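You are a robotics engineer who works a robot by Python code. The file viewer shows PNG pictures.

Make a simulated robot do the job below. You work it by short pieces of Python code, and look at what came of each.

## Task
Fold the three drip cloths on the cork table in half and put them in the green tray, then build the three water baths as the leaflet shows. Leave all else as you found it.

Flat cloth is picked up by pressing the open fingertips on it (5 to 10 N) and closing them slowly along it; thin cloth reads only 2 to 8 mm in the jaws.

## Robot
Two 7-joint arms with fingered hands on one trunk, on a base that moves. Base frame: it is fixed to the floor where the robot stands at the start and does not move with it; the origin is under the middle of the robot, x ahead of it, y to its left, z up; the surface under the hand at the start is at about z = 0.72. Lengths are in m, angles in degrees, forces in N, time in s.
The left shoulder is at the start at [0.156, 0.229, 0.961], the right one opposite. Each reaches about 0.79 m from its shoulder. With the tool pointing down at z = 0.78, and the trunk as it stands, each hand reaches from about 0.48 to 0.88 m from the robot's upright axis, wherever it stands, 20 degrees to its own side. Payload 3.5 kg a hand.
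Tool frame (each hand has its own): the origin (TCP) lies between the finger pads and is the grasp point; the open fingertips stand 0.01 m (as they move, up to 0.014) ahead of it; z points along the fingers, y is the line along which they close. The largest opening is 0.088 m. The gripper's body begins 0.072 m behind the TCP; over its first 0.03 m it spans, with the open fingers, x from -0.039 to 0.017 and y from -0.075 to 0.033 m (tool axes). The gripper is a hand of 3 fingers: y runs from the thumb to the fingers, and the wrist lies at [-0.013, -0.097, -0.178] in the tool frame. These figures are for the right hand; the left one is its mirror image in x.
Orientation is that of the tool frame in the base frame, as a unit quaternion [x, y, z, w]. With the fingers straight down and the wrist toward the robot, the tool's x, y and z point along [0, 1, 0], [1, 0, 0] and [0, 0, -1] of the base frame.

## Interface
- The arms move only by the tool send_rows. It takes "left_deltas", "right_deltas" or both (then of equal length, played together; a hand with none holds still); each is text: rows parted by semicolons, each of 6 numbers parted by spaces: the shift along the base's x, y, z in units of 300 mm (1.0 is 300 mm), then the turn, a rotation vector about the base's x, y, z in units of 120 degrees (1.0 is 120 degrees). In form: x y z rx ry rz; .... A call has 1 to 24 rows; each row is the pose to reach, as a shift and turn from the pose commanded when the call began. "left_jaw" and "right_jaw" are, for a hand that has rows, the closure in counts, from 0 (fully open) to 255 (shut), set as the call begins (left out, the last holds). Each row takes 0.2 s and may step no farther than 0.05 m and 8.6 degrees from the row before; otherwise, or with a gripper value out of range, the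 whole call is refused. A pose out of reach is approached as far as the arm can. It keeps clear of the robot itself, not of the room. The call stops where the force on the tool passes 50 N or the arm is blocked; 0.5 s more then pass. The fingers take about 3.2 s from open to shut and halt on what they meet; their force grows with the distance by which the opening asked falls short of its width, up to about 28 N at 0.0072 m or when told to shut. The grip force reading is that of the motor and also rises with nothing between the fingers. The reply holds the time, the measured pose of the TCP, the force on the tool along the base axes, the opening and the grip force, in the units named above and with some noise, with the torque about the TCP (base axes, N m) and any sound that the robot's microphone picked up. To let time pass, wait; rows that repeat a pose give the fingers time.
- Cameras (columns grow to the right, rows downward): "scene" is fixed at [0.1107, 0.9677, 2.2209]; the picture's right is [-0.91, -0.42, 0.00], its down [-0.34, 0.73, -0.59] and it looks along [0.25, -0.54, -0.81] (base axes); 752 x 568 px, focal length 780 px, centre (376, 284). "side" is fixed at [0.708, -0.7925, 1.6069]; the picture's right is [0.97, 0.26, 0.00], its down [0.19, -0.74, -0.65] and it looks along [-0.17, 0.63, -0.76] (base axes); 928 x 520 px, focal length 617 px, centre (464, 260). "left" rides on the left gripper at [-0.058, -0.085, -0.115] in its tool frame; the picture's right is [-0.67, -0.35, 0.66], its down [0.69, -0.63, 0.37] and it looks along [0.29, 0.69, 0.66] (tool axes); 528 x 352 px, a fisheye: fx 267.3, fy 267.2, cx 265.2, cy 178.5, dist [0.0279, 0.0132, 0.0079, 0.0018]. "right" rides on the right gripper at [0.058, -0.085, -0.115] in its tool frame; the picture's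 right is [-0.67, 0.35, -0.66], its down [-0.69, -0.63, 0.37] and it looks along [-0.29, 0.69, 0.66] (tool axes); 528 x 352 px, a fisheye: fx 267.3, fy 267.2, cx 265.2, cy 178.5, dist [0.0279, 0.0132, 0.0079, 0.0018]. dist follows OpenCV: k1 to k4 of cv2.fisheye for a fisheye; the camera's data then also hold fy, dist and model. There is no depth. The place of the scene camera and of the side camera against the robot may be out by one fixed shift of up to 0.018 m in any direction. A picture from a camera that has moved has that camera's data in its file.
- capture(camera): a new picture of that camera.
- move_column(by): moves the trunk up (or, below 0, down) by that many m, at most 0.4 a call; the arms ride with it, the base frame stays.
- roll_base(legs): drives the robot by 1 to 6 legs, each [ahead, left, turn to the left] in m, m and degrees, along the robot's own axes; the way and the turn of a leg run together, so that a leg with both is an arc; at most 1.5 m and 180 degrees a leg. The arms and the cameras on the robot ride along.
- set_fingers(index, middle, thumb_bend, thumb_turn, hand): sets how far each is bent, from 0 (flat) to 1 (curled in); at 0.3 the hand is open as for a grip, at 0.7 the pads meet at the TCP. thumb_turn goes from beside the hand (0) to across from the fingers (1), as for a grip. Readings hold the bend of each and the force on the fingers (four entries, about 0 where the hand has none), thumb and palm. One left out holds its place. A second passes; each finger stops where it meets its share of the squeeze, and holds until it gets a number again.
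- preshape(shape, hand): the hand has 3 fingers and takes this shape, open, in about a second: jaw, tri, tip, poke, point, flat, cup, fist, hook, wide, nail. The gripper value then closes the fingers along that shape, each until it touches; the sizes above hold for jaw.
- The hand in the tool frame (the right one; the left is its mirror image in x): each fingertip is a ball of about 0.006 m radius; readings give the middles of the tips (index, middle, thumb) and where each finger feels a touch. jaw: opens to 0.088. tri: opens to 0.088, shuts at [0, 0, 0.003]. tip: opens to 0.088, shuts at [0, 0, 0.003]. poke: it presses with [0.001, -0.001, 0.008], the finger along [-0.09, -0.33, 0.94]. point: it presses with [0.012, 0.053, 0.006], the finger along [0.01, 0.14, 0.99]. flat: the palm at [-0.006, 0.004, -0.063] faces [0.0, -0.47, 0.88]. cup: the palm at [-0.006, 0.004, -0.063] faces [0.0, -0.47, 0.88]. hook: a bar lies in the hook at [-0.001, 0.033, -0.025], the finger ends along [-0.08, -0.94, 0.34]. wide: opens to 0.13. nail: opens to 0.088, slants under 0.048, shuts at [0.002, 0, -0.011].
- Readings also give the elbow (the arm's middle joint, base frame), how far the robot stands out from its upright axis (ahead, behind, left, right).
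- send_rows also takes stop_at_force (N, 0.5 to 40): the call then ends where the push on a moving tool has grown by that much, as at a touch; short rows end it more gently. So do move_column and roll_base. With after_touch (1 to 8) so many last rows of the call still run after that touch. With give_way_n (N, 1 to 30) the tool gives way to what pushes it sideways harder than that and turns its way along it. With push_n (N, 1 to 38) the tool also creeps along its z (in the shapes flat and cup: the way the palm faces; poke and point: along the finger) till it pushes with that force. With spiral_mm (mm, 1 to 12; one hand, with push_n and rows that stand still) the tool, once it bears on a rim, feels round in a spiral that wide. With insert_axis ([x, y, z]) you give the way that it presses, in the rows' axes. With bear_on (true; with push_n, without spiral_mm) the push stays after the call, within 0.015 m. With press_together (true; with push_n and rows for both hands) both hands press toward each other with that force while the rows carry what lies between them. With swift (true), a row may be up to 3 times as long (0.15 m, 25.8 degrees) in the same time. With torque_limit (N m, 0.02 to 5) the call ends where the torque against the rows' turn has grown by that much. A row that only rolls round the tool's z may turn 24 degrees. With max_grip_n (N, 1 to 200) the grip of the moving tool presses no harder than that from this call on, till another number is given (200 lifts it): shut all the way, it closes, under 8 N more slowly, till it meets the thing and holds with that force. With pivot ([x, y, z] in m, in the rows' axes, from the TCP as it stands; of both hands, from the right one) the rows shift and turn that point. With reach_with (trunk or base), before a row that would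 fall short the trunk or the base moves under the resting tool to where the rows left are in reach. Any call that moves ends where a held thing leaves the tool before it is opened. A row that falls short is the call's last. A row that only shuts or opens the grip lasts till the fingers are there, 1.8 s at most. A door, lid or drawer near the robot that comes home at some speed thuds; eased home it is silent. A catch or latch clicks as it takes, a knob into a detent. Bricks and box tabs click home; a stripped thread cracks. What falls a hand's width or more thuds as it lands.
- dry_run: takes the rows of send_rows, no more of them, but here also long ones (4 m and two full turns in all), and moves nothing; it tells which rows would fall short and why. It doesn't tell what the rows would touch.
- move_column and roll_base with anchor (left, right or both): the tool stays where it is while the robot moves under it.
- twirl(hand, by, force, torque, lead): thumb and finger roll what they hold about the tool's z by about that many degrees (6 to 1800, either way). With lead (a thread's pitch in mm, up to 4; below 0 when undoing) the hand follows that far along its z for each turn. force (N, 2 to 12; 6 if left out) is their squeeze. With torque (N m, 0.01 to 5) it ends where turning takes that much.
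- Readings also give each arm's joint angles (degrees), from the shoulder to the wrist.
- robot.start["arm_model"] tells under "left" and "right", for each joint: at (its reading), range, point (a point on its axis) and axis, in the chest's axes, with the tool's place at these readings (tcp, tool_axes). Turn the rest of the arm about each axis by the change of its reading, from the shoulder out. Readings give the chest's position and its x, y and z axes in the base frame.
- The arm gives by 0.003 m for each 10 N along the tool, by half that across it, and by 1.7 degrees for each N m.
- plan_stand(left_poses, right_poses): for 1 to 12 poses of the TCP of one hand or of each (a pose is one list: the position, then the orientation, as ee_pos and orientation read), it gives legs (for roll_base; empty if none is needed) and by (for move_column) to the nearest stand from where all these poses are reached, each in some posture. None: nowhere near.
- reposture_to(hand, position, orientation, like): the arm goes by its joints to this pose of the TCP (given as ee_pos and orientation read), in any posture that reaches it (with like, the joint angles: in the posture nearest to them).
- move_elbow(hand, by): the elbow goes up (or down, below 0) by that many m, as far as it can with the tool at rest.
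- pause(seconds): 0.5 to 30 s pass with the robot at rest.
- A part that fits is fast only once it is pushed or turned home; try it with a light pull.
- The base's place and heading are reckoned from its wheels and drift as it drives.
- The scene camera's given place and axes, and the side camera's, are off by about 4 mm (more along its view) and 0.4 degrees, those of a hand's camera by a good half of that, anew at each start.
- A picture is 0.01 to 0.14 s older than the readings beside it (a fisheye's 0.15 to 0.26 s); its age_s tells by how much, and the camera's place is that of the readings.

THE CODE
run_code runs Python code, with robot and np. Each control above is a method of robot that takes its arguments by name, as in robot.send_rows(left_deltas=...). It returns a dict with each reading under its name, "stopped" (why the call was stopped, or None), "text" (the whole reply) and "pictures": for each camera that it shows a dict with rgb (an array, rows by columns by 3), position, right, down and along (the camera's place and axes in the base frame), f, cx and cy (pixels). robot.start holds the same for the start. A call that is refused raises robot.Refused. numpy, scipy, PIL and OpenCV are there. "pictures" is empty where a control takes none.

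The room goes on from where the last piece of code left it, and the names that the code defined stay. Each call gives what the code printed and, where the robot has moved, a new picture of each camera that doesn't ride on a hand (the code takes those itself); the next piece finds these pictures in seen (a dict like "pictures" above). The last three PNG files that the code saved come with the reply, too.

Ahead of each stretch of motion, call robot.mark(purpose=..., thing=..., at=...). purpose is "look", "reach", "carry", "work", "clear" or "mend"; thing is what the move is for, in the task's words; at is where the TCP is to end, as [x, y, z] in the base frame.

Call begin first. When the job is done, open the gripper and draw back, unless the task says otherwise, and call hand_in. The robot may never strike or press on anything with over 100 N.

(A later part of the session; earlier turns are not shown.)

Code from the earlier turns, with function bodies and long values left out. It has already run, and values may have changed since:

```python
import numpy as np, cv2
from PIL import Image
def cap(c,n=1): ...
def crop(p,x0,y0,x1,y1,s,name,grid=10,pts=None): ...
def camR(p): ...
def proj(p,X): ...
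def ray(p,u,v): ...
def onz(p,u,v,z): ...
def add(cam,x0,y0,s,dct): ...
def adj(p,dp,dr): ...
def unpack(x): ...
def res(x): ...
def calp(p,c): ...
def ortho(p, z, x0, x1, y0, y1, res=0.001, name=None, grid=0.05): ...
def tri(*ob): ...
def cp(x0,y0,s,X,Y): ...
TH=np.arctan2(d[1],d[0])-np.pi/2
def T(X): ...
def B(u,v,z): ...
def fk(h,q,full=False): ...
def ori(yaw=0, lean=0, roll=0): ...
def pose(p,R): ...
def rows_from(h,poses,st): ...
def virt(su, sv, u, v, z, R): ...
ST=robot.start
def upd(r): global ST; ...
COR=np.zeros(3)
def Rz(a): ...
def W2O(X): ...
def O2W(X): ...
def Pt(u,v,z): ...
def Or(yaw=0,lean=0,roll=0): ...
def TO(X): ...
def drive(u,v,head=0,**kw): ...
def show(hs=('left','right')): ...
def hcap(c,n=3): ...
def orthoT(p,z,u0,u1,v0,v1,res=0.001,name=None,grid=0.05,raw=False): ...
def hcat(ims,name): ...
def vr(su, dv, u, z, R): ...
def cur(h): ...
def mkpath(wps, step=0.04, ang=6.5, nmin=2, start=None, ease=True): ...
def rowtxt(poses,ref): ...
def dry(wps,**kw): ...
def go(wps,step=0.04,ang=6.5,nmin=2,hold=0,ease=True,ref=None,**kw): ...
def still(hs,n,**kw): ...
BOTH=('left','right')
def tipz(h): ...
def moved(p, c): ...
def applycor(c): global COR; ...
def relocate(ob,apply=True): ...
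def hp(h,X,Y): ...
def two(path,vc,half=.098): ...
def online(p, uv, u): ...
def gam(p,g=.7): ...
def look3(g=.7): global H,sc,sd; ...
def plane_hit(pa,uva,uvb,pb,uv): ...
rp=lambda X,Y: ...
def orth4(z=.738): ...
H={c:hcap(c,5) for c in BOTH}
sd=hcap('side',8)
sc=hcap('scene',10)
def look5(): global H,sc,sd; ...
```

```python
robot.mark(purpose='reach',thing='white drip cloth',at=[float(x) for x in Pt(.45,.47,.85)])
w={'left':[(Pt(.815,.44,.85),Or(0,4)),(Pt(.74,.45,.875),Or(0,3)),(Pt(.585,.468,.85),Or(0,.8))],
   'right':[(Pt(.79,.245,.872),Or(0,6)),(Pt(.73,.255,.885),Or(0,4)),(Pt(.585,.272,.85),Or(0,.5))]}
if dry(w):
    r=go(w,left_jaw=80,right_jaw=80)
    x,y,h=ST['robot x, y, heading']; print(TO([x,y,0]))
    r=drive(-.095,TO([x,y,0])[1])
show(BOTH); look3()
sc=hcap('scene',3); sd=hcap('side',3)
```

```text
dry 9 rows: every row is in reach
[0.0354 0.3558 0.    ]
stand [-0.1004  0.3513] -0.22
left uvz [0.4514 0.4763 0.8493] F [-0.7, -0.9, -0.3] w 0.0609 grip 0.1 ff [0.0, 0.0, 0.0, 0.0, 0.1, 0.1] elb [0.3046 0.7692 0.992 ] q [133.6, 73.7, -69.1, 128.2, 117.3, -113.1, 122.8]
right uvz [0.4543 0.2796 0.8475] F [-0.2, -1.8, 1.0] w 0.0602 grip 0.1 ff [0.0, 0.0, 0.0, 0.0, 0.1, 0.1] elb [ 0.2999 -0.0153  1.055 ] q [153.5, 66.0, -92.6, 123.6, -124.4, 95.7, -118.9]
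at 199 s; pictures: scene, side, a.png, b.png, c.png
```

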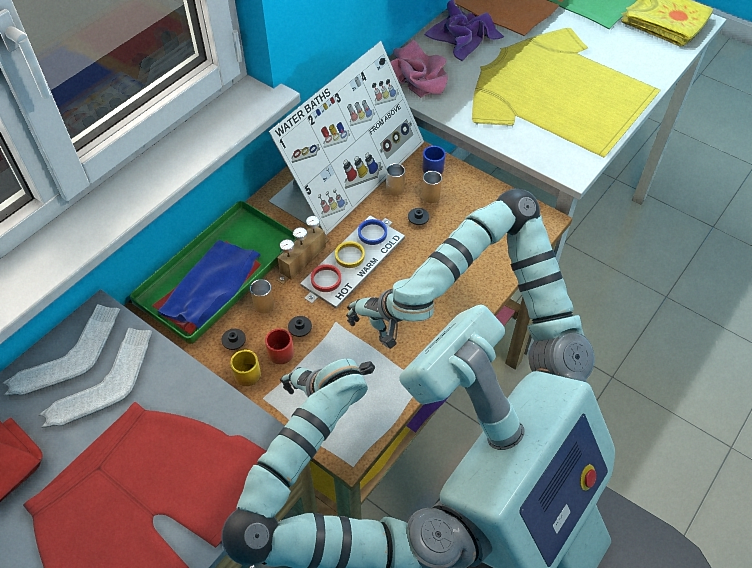

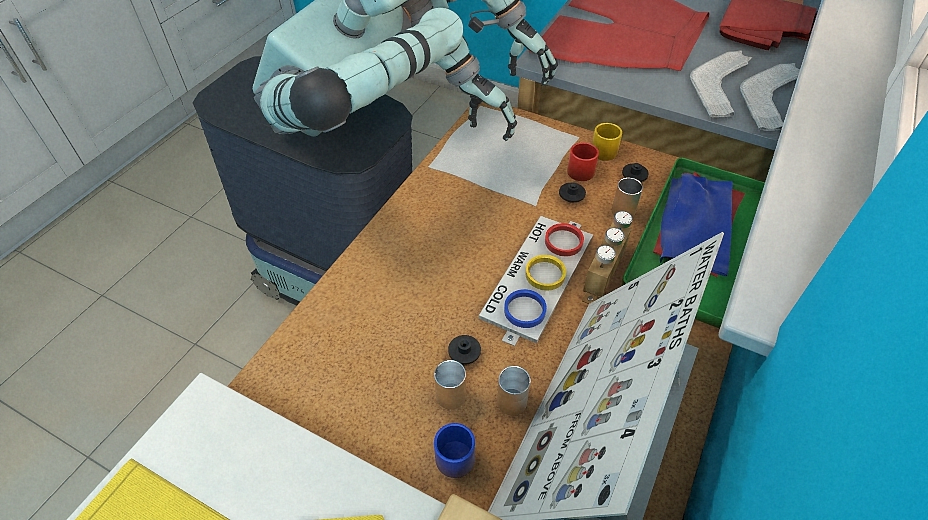

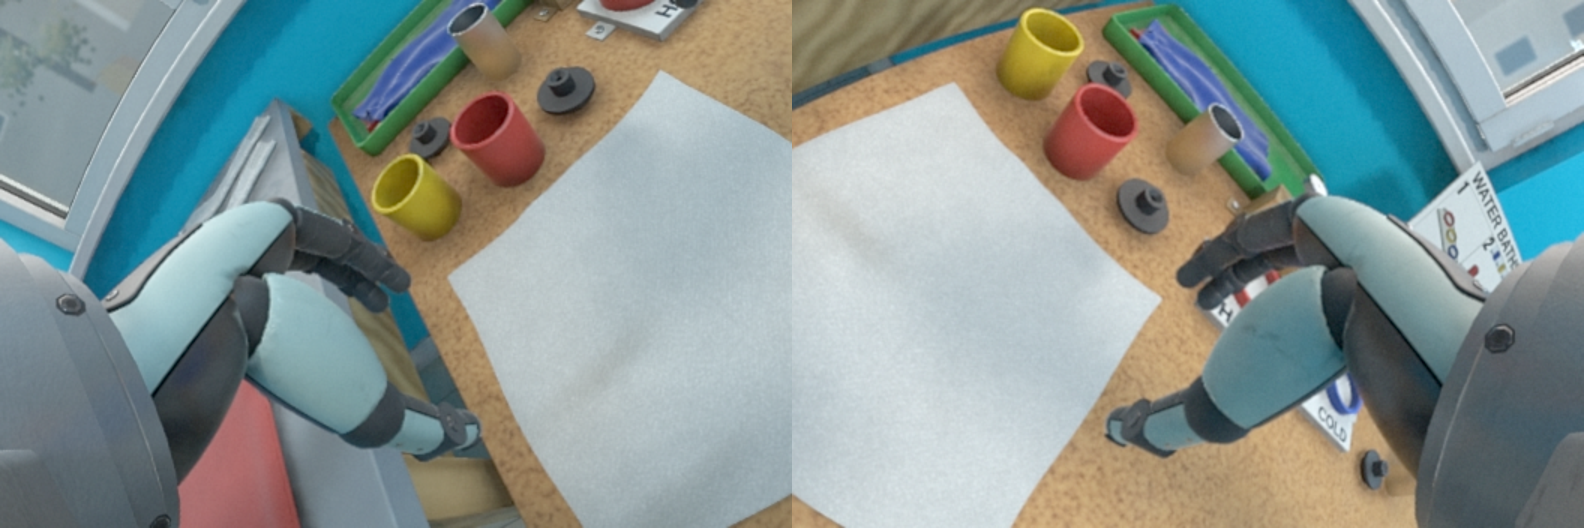

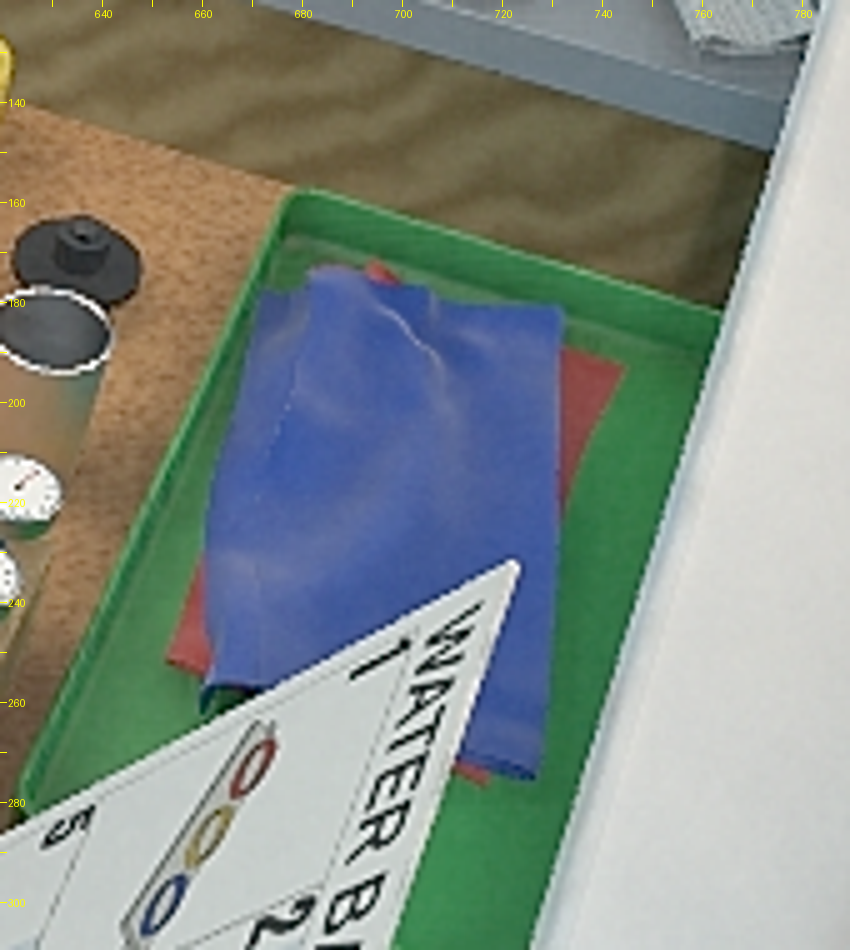

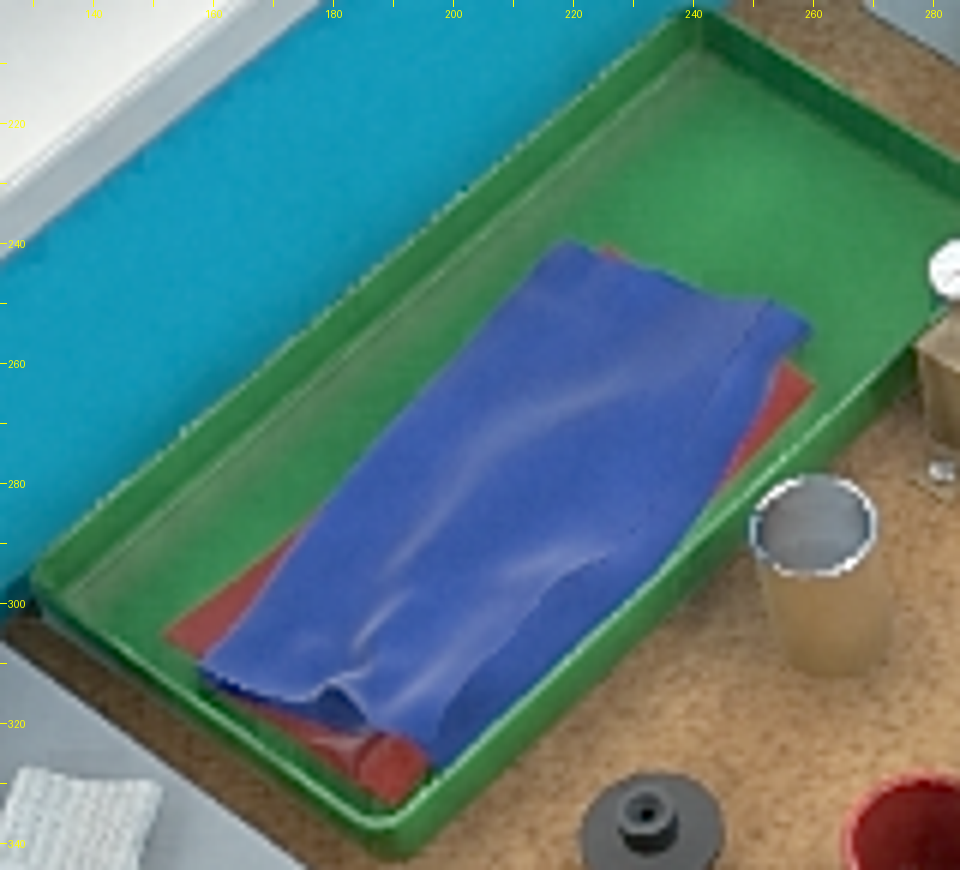

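```python
ob=[(H['left'],k,hp('left',*xy)) for k,xy in dict(wFR=(660,70),wFL=(448,276),red=(483,122),yel=(401,183),cL=(468,20),lA=(561,76)).items()]
ob+=[(H['right'],k,hp('right',*xy)) for k,xy in dict(wFL=(953,83),wFR=(1162,299),red=(1107,111),yel=(1053,30),cL=(1224,123),lA=(1153,195)).items()]
relocate(ob)
H={c:hcap(c) for c in BOTH}; show(BOTH)
hcat([orthoT(gam(p,.9),.72,.29,.61,.21,.53,.0005,grid=.02) for p in (H['left'],H['right'])],'b.png')
hcat([orthoT(gam(p,.9),.72,.29,.61,.21,.53,.0005,grid=.02) for p in (sd,sc)],'c.png')
```

```text
shift [ 0.001  -0.0021] deg 0.47 res [ 0.9 -0.4  0.9  0.7 -0.9 -2.6 -3.3 -0.5 -1.1 -1.9 -1.6  0.3 -0.7  0.4
 -1.4  0.2 -0.6  0.7 -1.   0.6  1.5 -0.7 -0.1  1.7]
left uvz [0.4502 0.4726 0.8493] F [-0.7, -0.9, -0.3] w 0.0609 grip 0.1 ff [0.0, 0.0, 0.0, 0.0, 0.1, 0.1] elb [0.301  0.7642 0.992 ] q [133.6, 73.7, -69.1, 128.2, 117.3, -113.1, 122.8]
right uvz [0.4547 0.2759 0.8475] F [-0.2, -1.8, 1.0] w 0.0602 grip 0.1 ff [0.0, 0.0, 0.0, 0.0, 0.1, 0.1] elb [ 0.3027 -0.0202  1.055 ] q [153.5, 66.0, -92.6, 123.6, -124.4, 95.7, -118.9]
at 199 s; pictures: b.png, c.png
```

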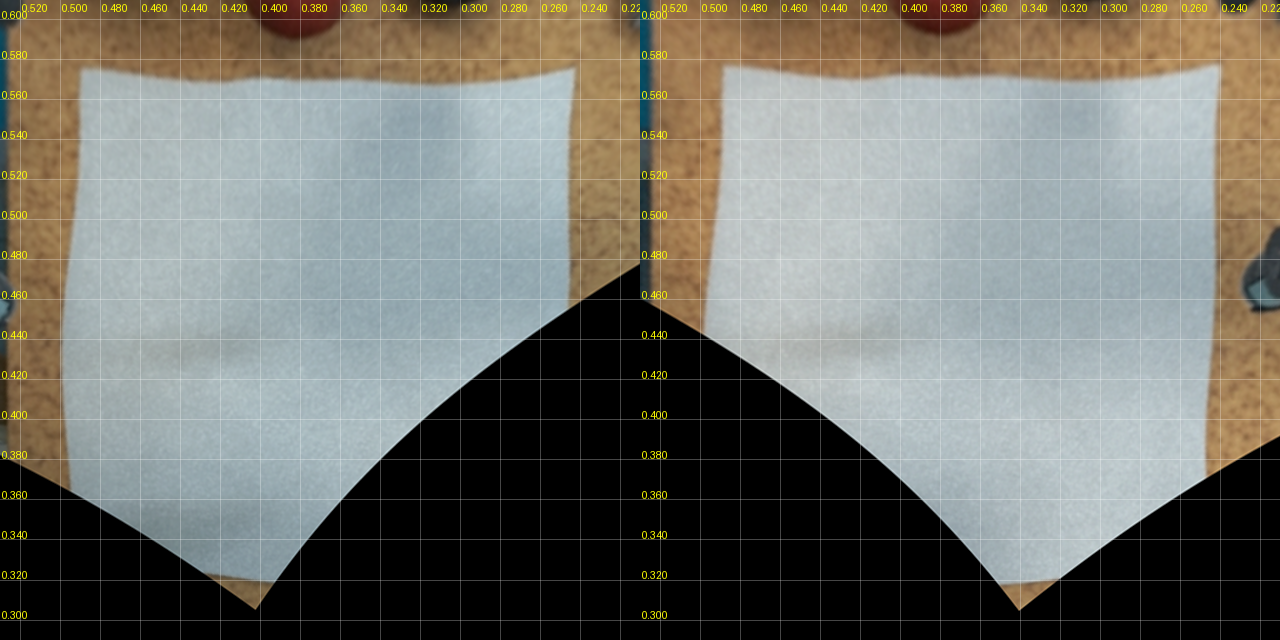

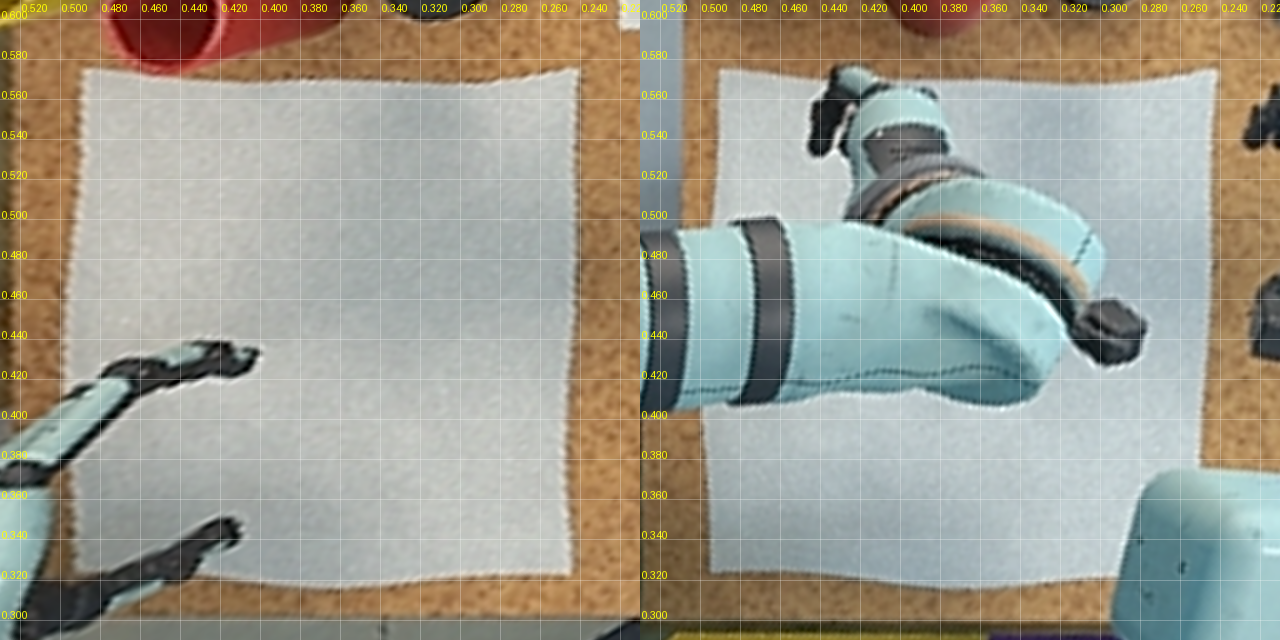

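```python
robot.mark(purpose='reach',thing='white drip cloth',at=[float(x) for x in Pt(.4565,.470,.731)])
w={'left':[(Pt(.456,.470,.77),Or(0,.8)),(Pt(.4565,.470,.734),Or(0,.8))],'right':[(Pt(.454,.273,.77),Or(0,.5)),(Pt(.454,.273,.734),Or(0,.5))]}
if dry(w):
    r=go(w,step=.03)
    show(BOTH)
    r=still(BOTH,8,push_n=6); show(BOTH); print(tipz('left'),tipz('right'))
    robot.mark(purpose='work',thing='white drip cloth',at=[float(x) for x in Pt(.4565,.470,.731)])
    r=still(BOTH,3,push_n=6,left_jaw=255,right_jaw=255,max_grip_n=9); show(BOTH); print(tipz('left'),tipz('right'))
H={c:hcap(c) for c in BOTH}; sd=hcap('side',3); sc=hcap('scene',3)
hcat([Image.fromarray(gam(H[c],.9)['rgb']).resize((792,528),Image.BICUBIC) for c in BOTH],'a.png')
hcat([orthoT(gam(p,.9),.72,.29,.61,.21,.53,.0005,grid=.02) for p in (H['left'],H['right'])],'b.png')
hcat([orthoT(gam(p,.9),.72,.29,.61,.21,.53,.0005,grid=.02) for p in (sd,sc)],'c.png')
```

```text
dry 4 rows: every row is in reach
left uvz [0.4557 0.4701 0.734 ] F [-0.6, 0.6, -0.1] w 0.0609 grip 0.1 ff [0.0, 0.0, 0.0, 0.0, 0.0, 0.1] elb [0.3208 0.7671 0.928 ] q [116.9, 70.8, -73.6, 134.3, 94.0, -105.4, 125.5]
right uvz [0.4531 0.2733 0.7344] F [-0.7, 0.1, 1.2] w 0.0602 grip 0.0 ff [0.1, 0.0, 0.1, 0.0, 0.1, 0.0] elb [ 0.3377 -0.0113  1.006 ] q [140.9, 62.1, -99.1, 131.0, -141.7, 91.2, -102.0]
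left uvz [0.4558 0.4698 0.7304] F [-0.6, -0.1, 7.0] w 0.0612 grip 0.1 ff [0.0, 0.1, 0.1, 0.0, 0.0, 0.0] elb [0.3218 0.7673 0.925 ] q [116.2, 70.4, -73.8, 134.2, 92.9, -105.3, 125.3]
right uvz [0.453  0.2729 0.7303] F [0.8, 1.3, 6.1] w 0.0598 grip 0.1 ff [0.0, 0.1, 0.0, 0.1, 0.1, 0.0] elb [ 0.3388 -0.0121  1.0031] q [140.3, 61.9, -99.5, 131.0, -142.5, 91.0, -101.5]
[[0.4918 0.465  0.7269]
 [0.4914 0.4789 0.7267]
 [0.419  0.4704 0.7265]] [[0.4902 0.2778 0.7284]
 [0.4891 0.264  0.7274]
 [0.416  0.2724 0.7264]]
left uvz [0.4554 0.4704 0.7298] F [-1.7, 0.5, 7.2] w 0.0032 grip 9.2 ff [0.0, 0.0, 0.0, 0.0, 0.1, 0.1] elb [0.3218 0.7673 0.925 ] q [116.0, 70.5, -73.8, 134.3, 92.7, -105.2, 125.2]
right uvz [0.453  0.2738 0.7307] F [0.7, 0.3, 6.3] w 0.0 grip 9.1 ff [0.0, 0.0, 0.0, 0.0, 0.0, 0.0] elb [ 0.3396 -0.0109  1.003 ] q [140.3, 61.7, -99.4, 130.9, -142.4, 91.0, -101.5]
[[0.4606 0.465  0.728 ]
 [0.4555 0.4794 0.7262]
 [0.4471 0.469  0.7286]] [[0.4516 0.276  0.7278]
 [0.4534 0.2645 0.7282]
 [0.4392 0.2715 0.7276]]
at 208 s; pictures: scene, side, a.png, b.png, c.png
```

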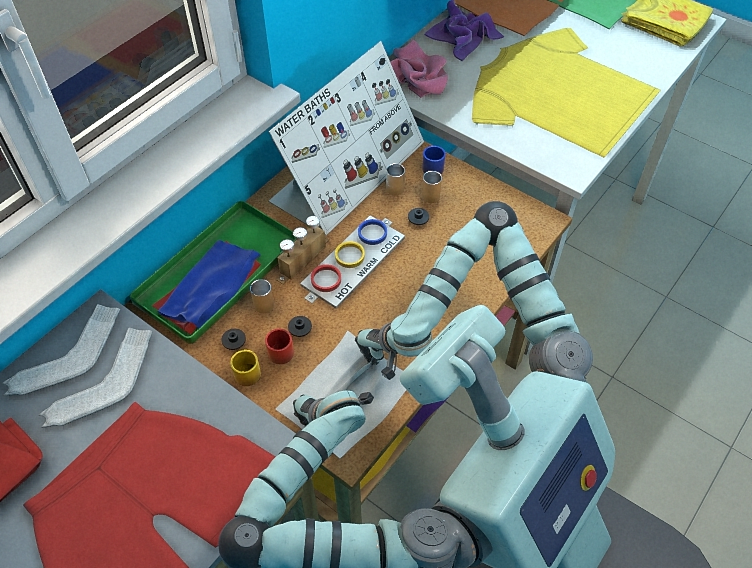

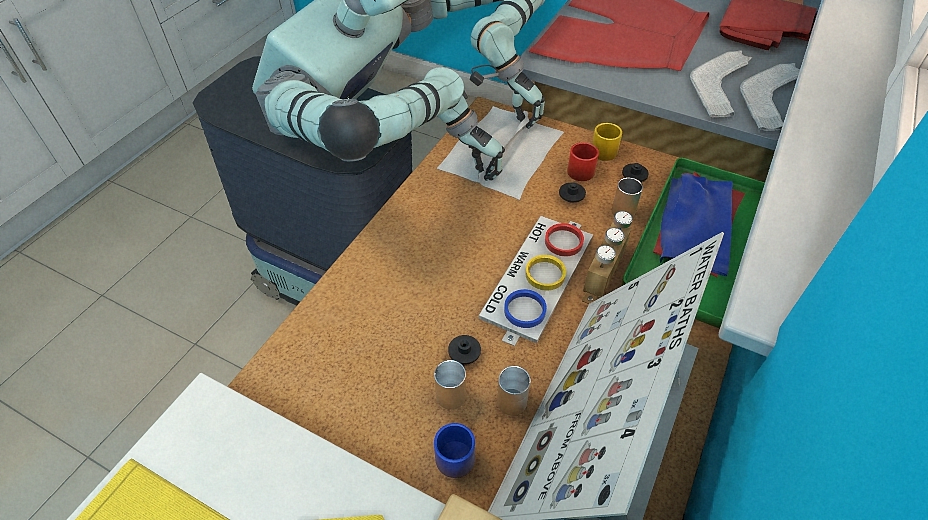

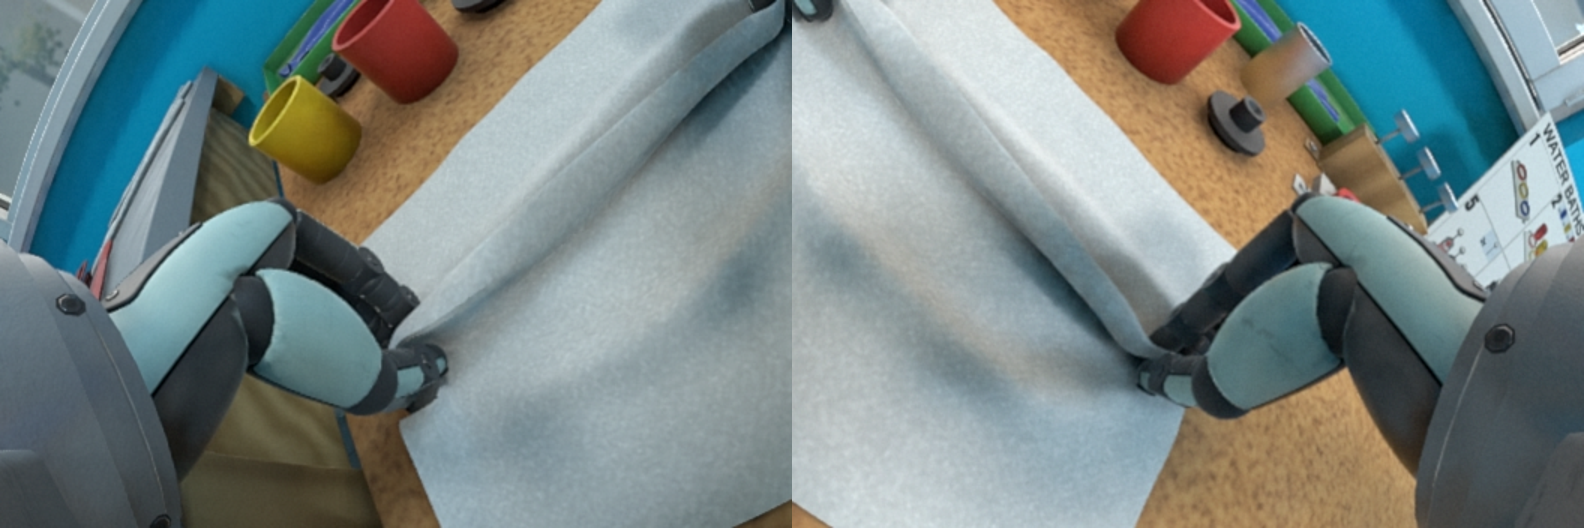

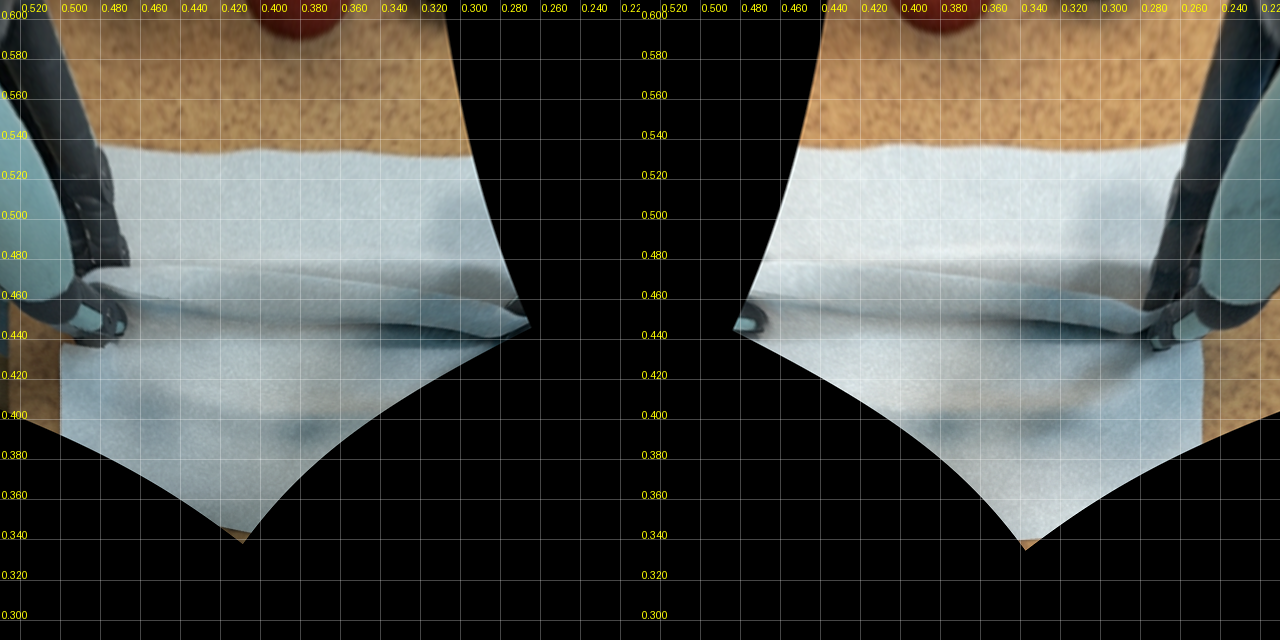

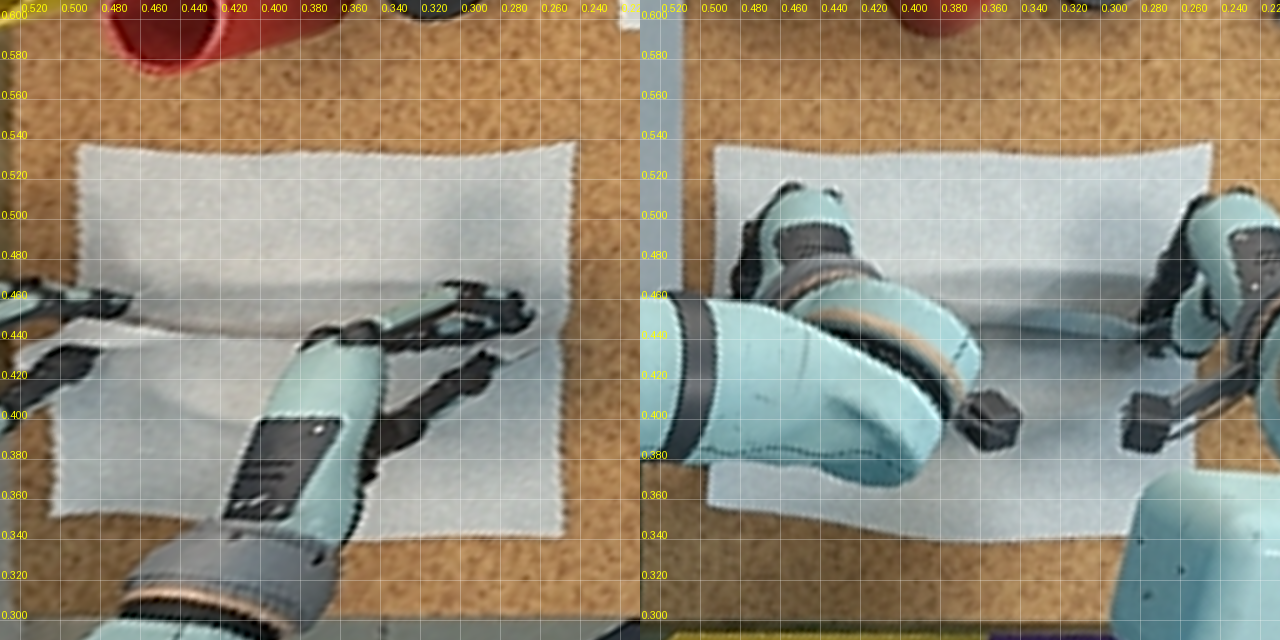

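```python
robot.mark(purpose='work',thing='white drip cloth',at=[float(x) for x in Pt(.47,.46,.90)])
w={'left':[(Pt(.4554,.4704,.76),Or(0,.8)),(Pt(.455,.4704,.84),Or(0,.8)),(Pt(.475,.462,.90),Or(0,1))],
   'right':[(Pt(.4535,.2738,.76),Or(0,.5)),(Pt(.456,.2738,.84),Or(0,.8)),(Pt(.479,.2655,.90),Or(0,1))]}
r=go(w,step=.015)
show(BOTH); print(tipz('left'),tipz('right'))
H={c:hcap(c) for c in BOTH}; sd=hcap('side',3); sc=hcap('scene',3)
hcat([Image.fromarray(gam(H[c],.9)['rgb']).resize((792,528),Image.BICUBIC) for c in BOTH],'a.png')
crop(sd,430,0,620,200,5,'b.png'); crop(sc,250,270,440,460,5,'c.png')
```

```text
left uvz [0.476  0.4618 0.8979] F [-0.7, -0.1, -0.5] w 0.0021 grip 8.7 ff [0.0, 0.0, 0.0, 0.0, 0.0, 0.1] elb [0.3074 0.7472 1.008 ] q [138.2, 70.2, -68.1, 117.2, 121.3, -114.8, 115.1]
right uvz [0.4793 0.2645 0.8977] F [-1.1, 0.1, 0.3] w 0.0 grip 8.6 ff [0.0, 0.0, 0.0, 0.0, 0.1, 0.1] elb [ 0.2966 -0.0255  1.059 ] q [154.8, 67.2, -88.9, 114.8, -122.5, 100.3, -129.8]
[[0.4811 0.4564 0.8961]
 [0.4758 0.4715 0.8946]
 [0.4688 0.4597 0.8974]] [[0.4779 0.2667 0.8948]
 [0.4796 0.2552 0.8952]
 [0.4655 0.2623 0.8946]]
at 212 s; pictures: scene, side, a.png, b.png, c.png
```

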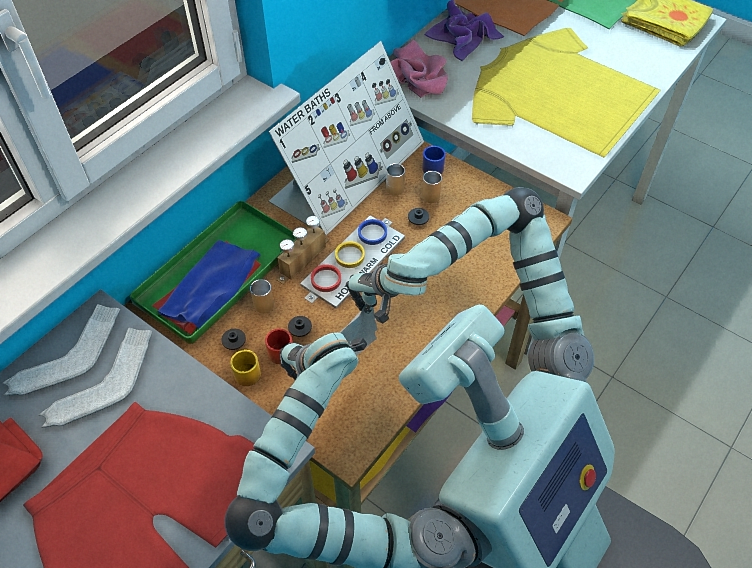

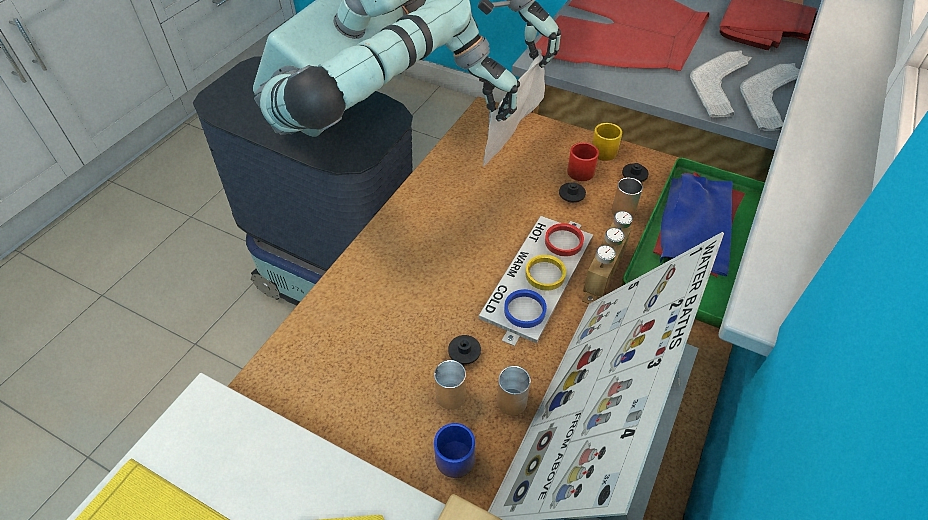

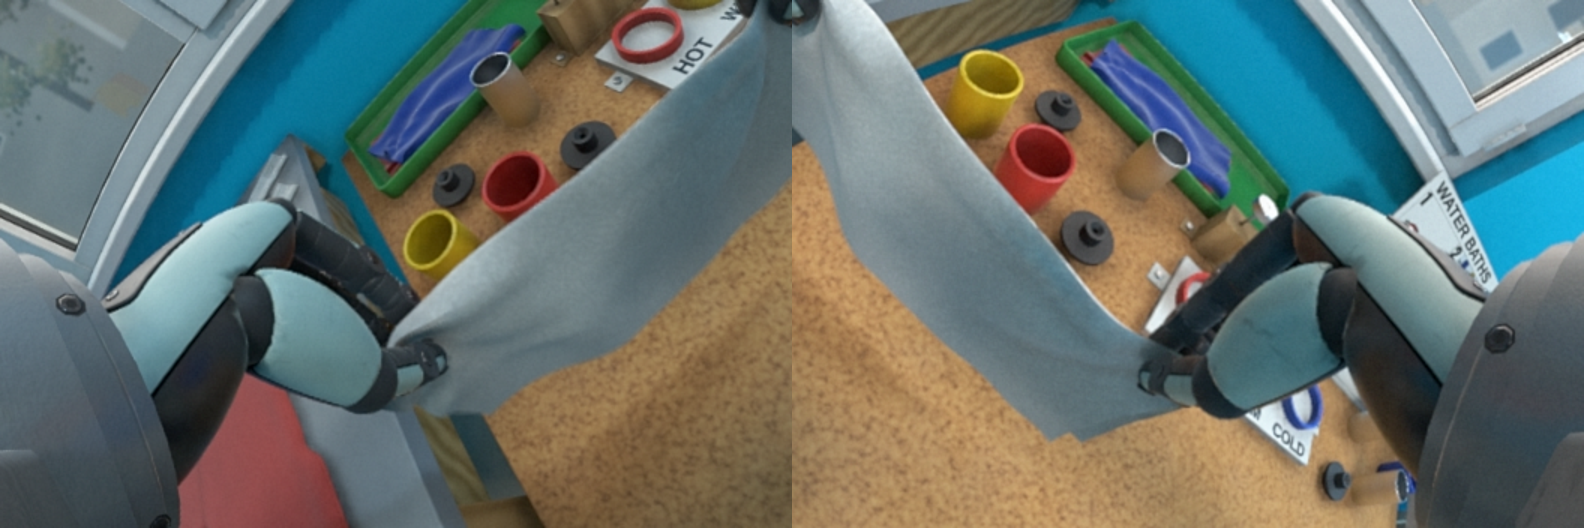

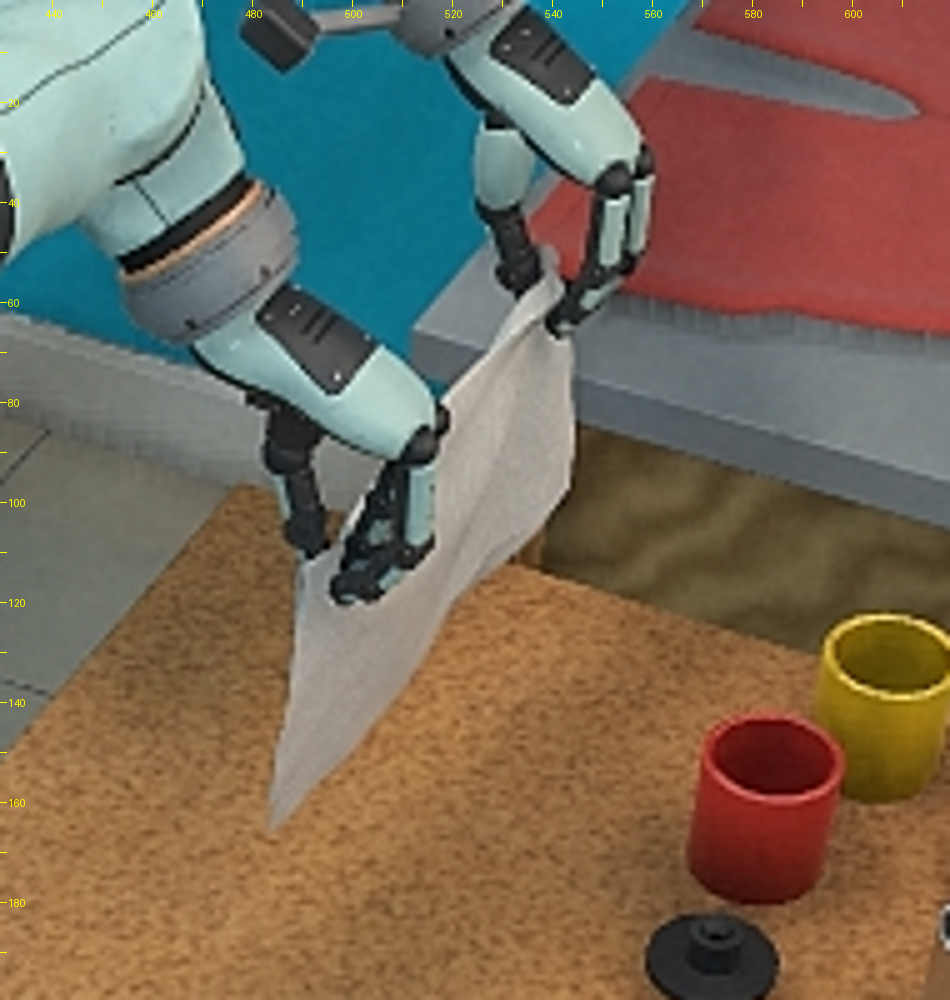

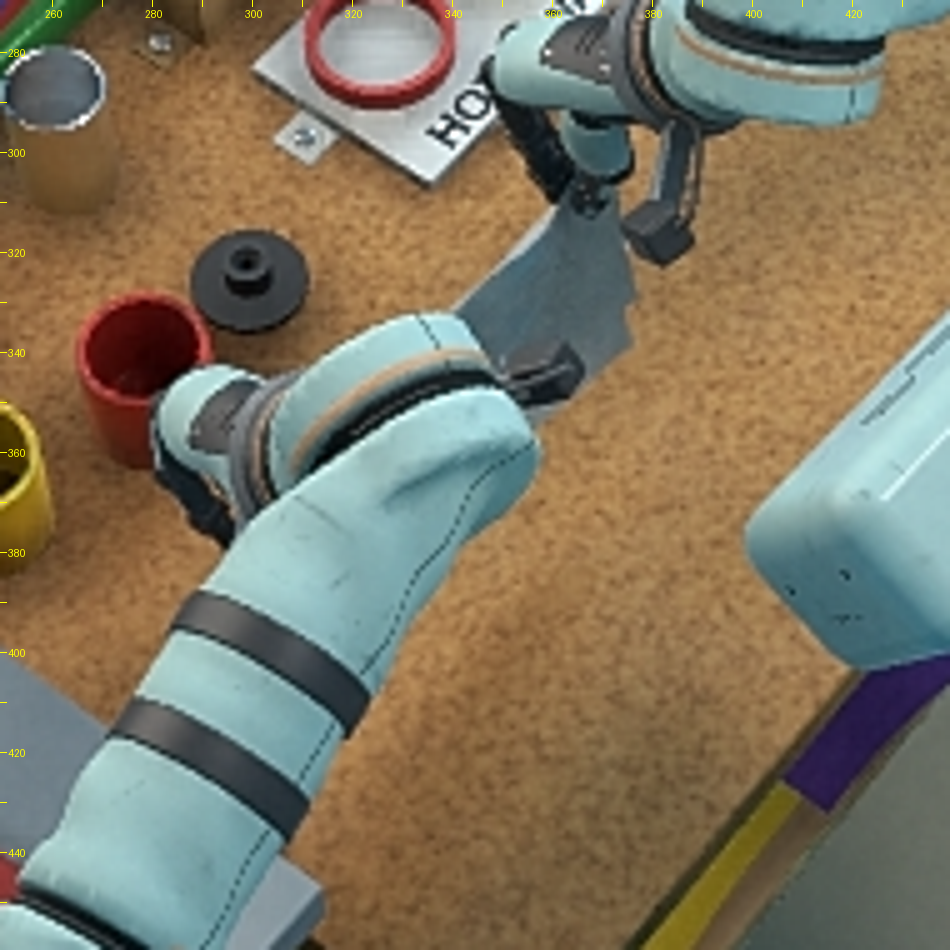

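```python
def T3(*ob):
    o=tri(*ob); X=o[0] if isinstance(o,tuple) else o
    print(T(X), o[1] if isinstance(o,tuple) else ''); return X
a=T3((H['right'],*hp('right',1049,441)),(sc,*cp(250,270,5,633,345)))
b=T3((H['right'],*hp('right',1084,442)),(sc,*cp(250,270,5,636,297)),(sd,*cp(430,0,5,272,832)))
c=T3((H['left'],*hp('left',487,415)),(H['right'],*hp('right',853,253)),(sd,*cp(430,0,5,570,485)))
hcat([crop(gam(H['left'],.8),240,200,420,300,4,'t1.png'),crop(gam(H['right'],.8),130,220,280,310,4,'t2.png')],'a.png')
```

```text
[0.4552 0.244  0.7642] [np.float64(0.3), np.float64(0.3)]
[0.4617 0.2329 0.7855] [np.float64(1.5), np.float64(1.3), np.float64(0.3)]
[0.4707 0.4493 0.8071] [np.float64(36.4), np.float64(53.8), np.float64(25.2)]
at 212 s; pictures: t1.png, t2.png, a.png
```

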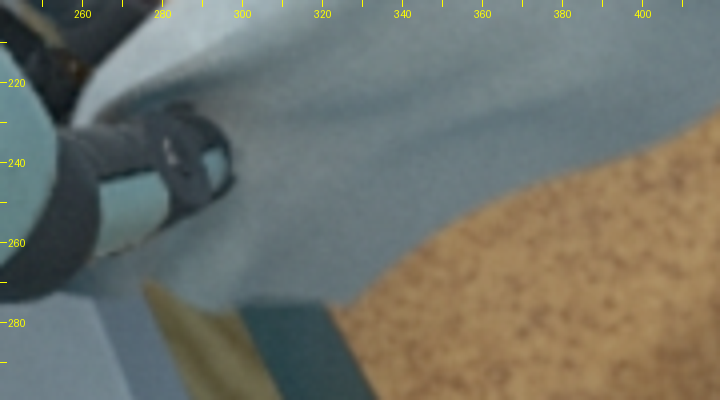

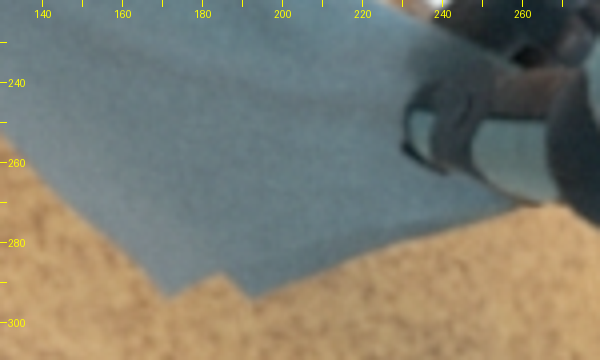

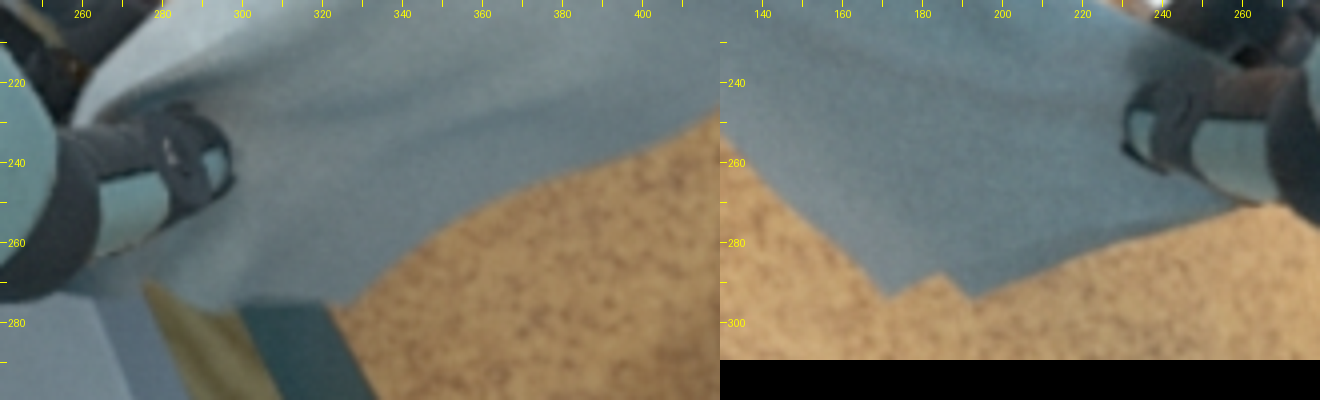

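```python
robot.mark(purpose='carry',thing='white drip cloth',at=[float(x) for x in Pt(.825,.45,.95)])
w=two([(.53,.938,1.5),(.60,.95,2),(.69,.95,3)],.352,half=.0985)
if dry(w):
    r=go(w,step=.03)
    x,y,h=ST['robot x, y, heading']; s=TO([x,y,0]); print(s, h-np.degrees(TH+COR[2]))
    if not r.get('stopped'): r=drive(.031,s[1])
show(BOTH); look3()
```

```text
dry 7 rows: every row is in reach
[-0.1004  0.3431  0.    ] 0.2494240895908746
stand [0.0342 0.3442] 0.65
left uvz [0.8234 0.4528 0.951 ] F [-0.4, -0.6, -0.3] w 0.0021 grip 9.4 ff [0.1, 0.0, 0.0, 0.1, 0.0, 0.0] elb [0.5014 0.6111 0.996 ] q [137.0, 41.1, -62.0, 49.6, 99.5, -103.5, 69.0]
right uvz [0.8238 0.2563 0.95  ] F [-1.8, -1.7, -0.2] w 0.0 grip 9.1 ff [0.0, 0.1, 0.0, 0.0, 0.0, 0.1] elb [0.4862 0.0883 1.038 ] q [148.2, 43.8, -91.2, 50.6, -116.2, 88.9, -166.2]
at 219 s; pictures: scene, side, a.png, b.png, c.png
```

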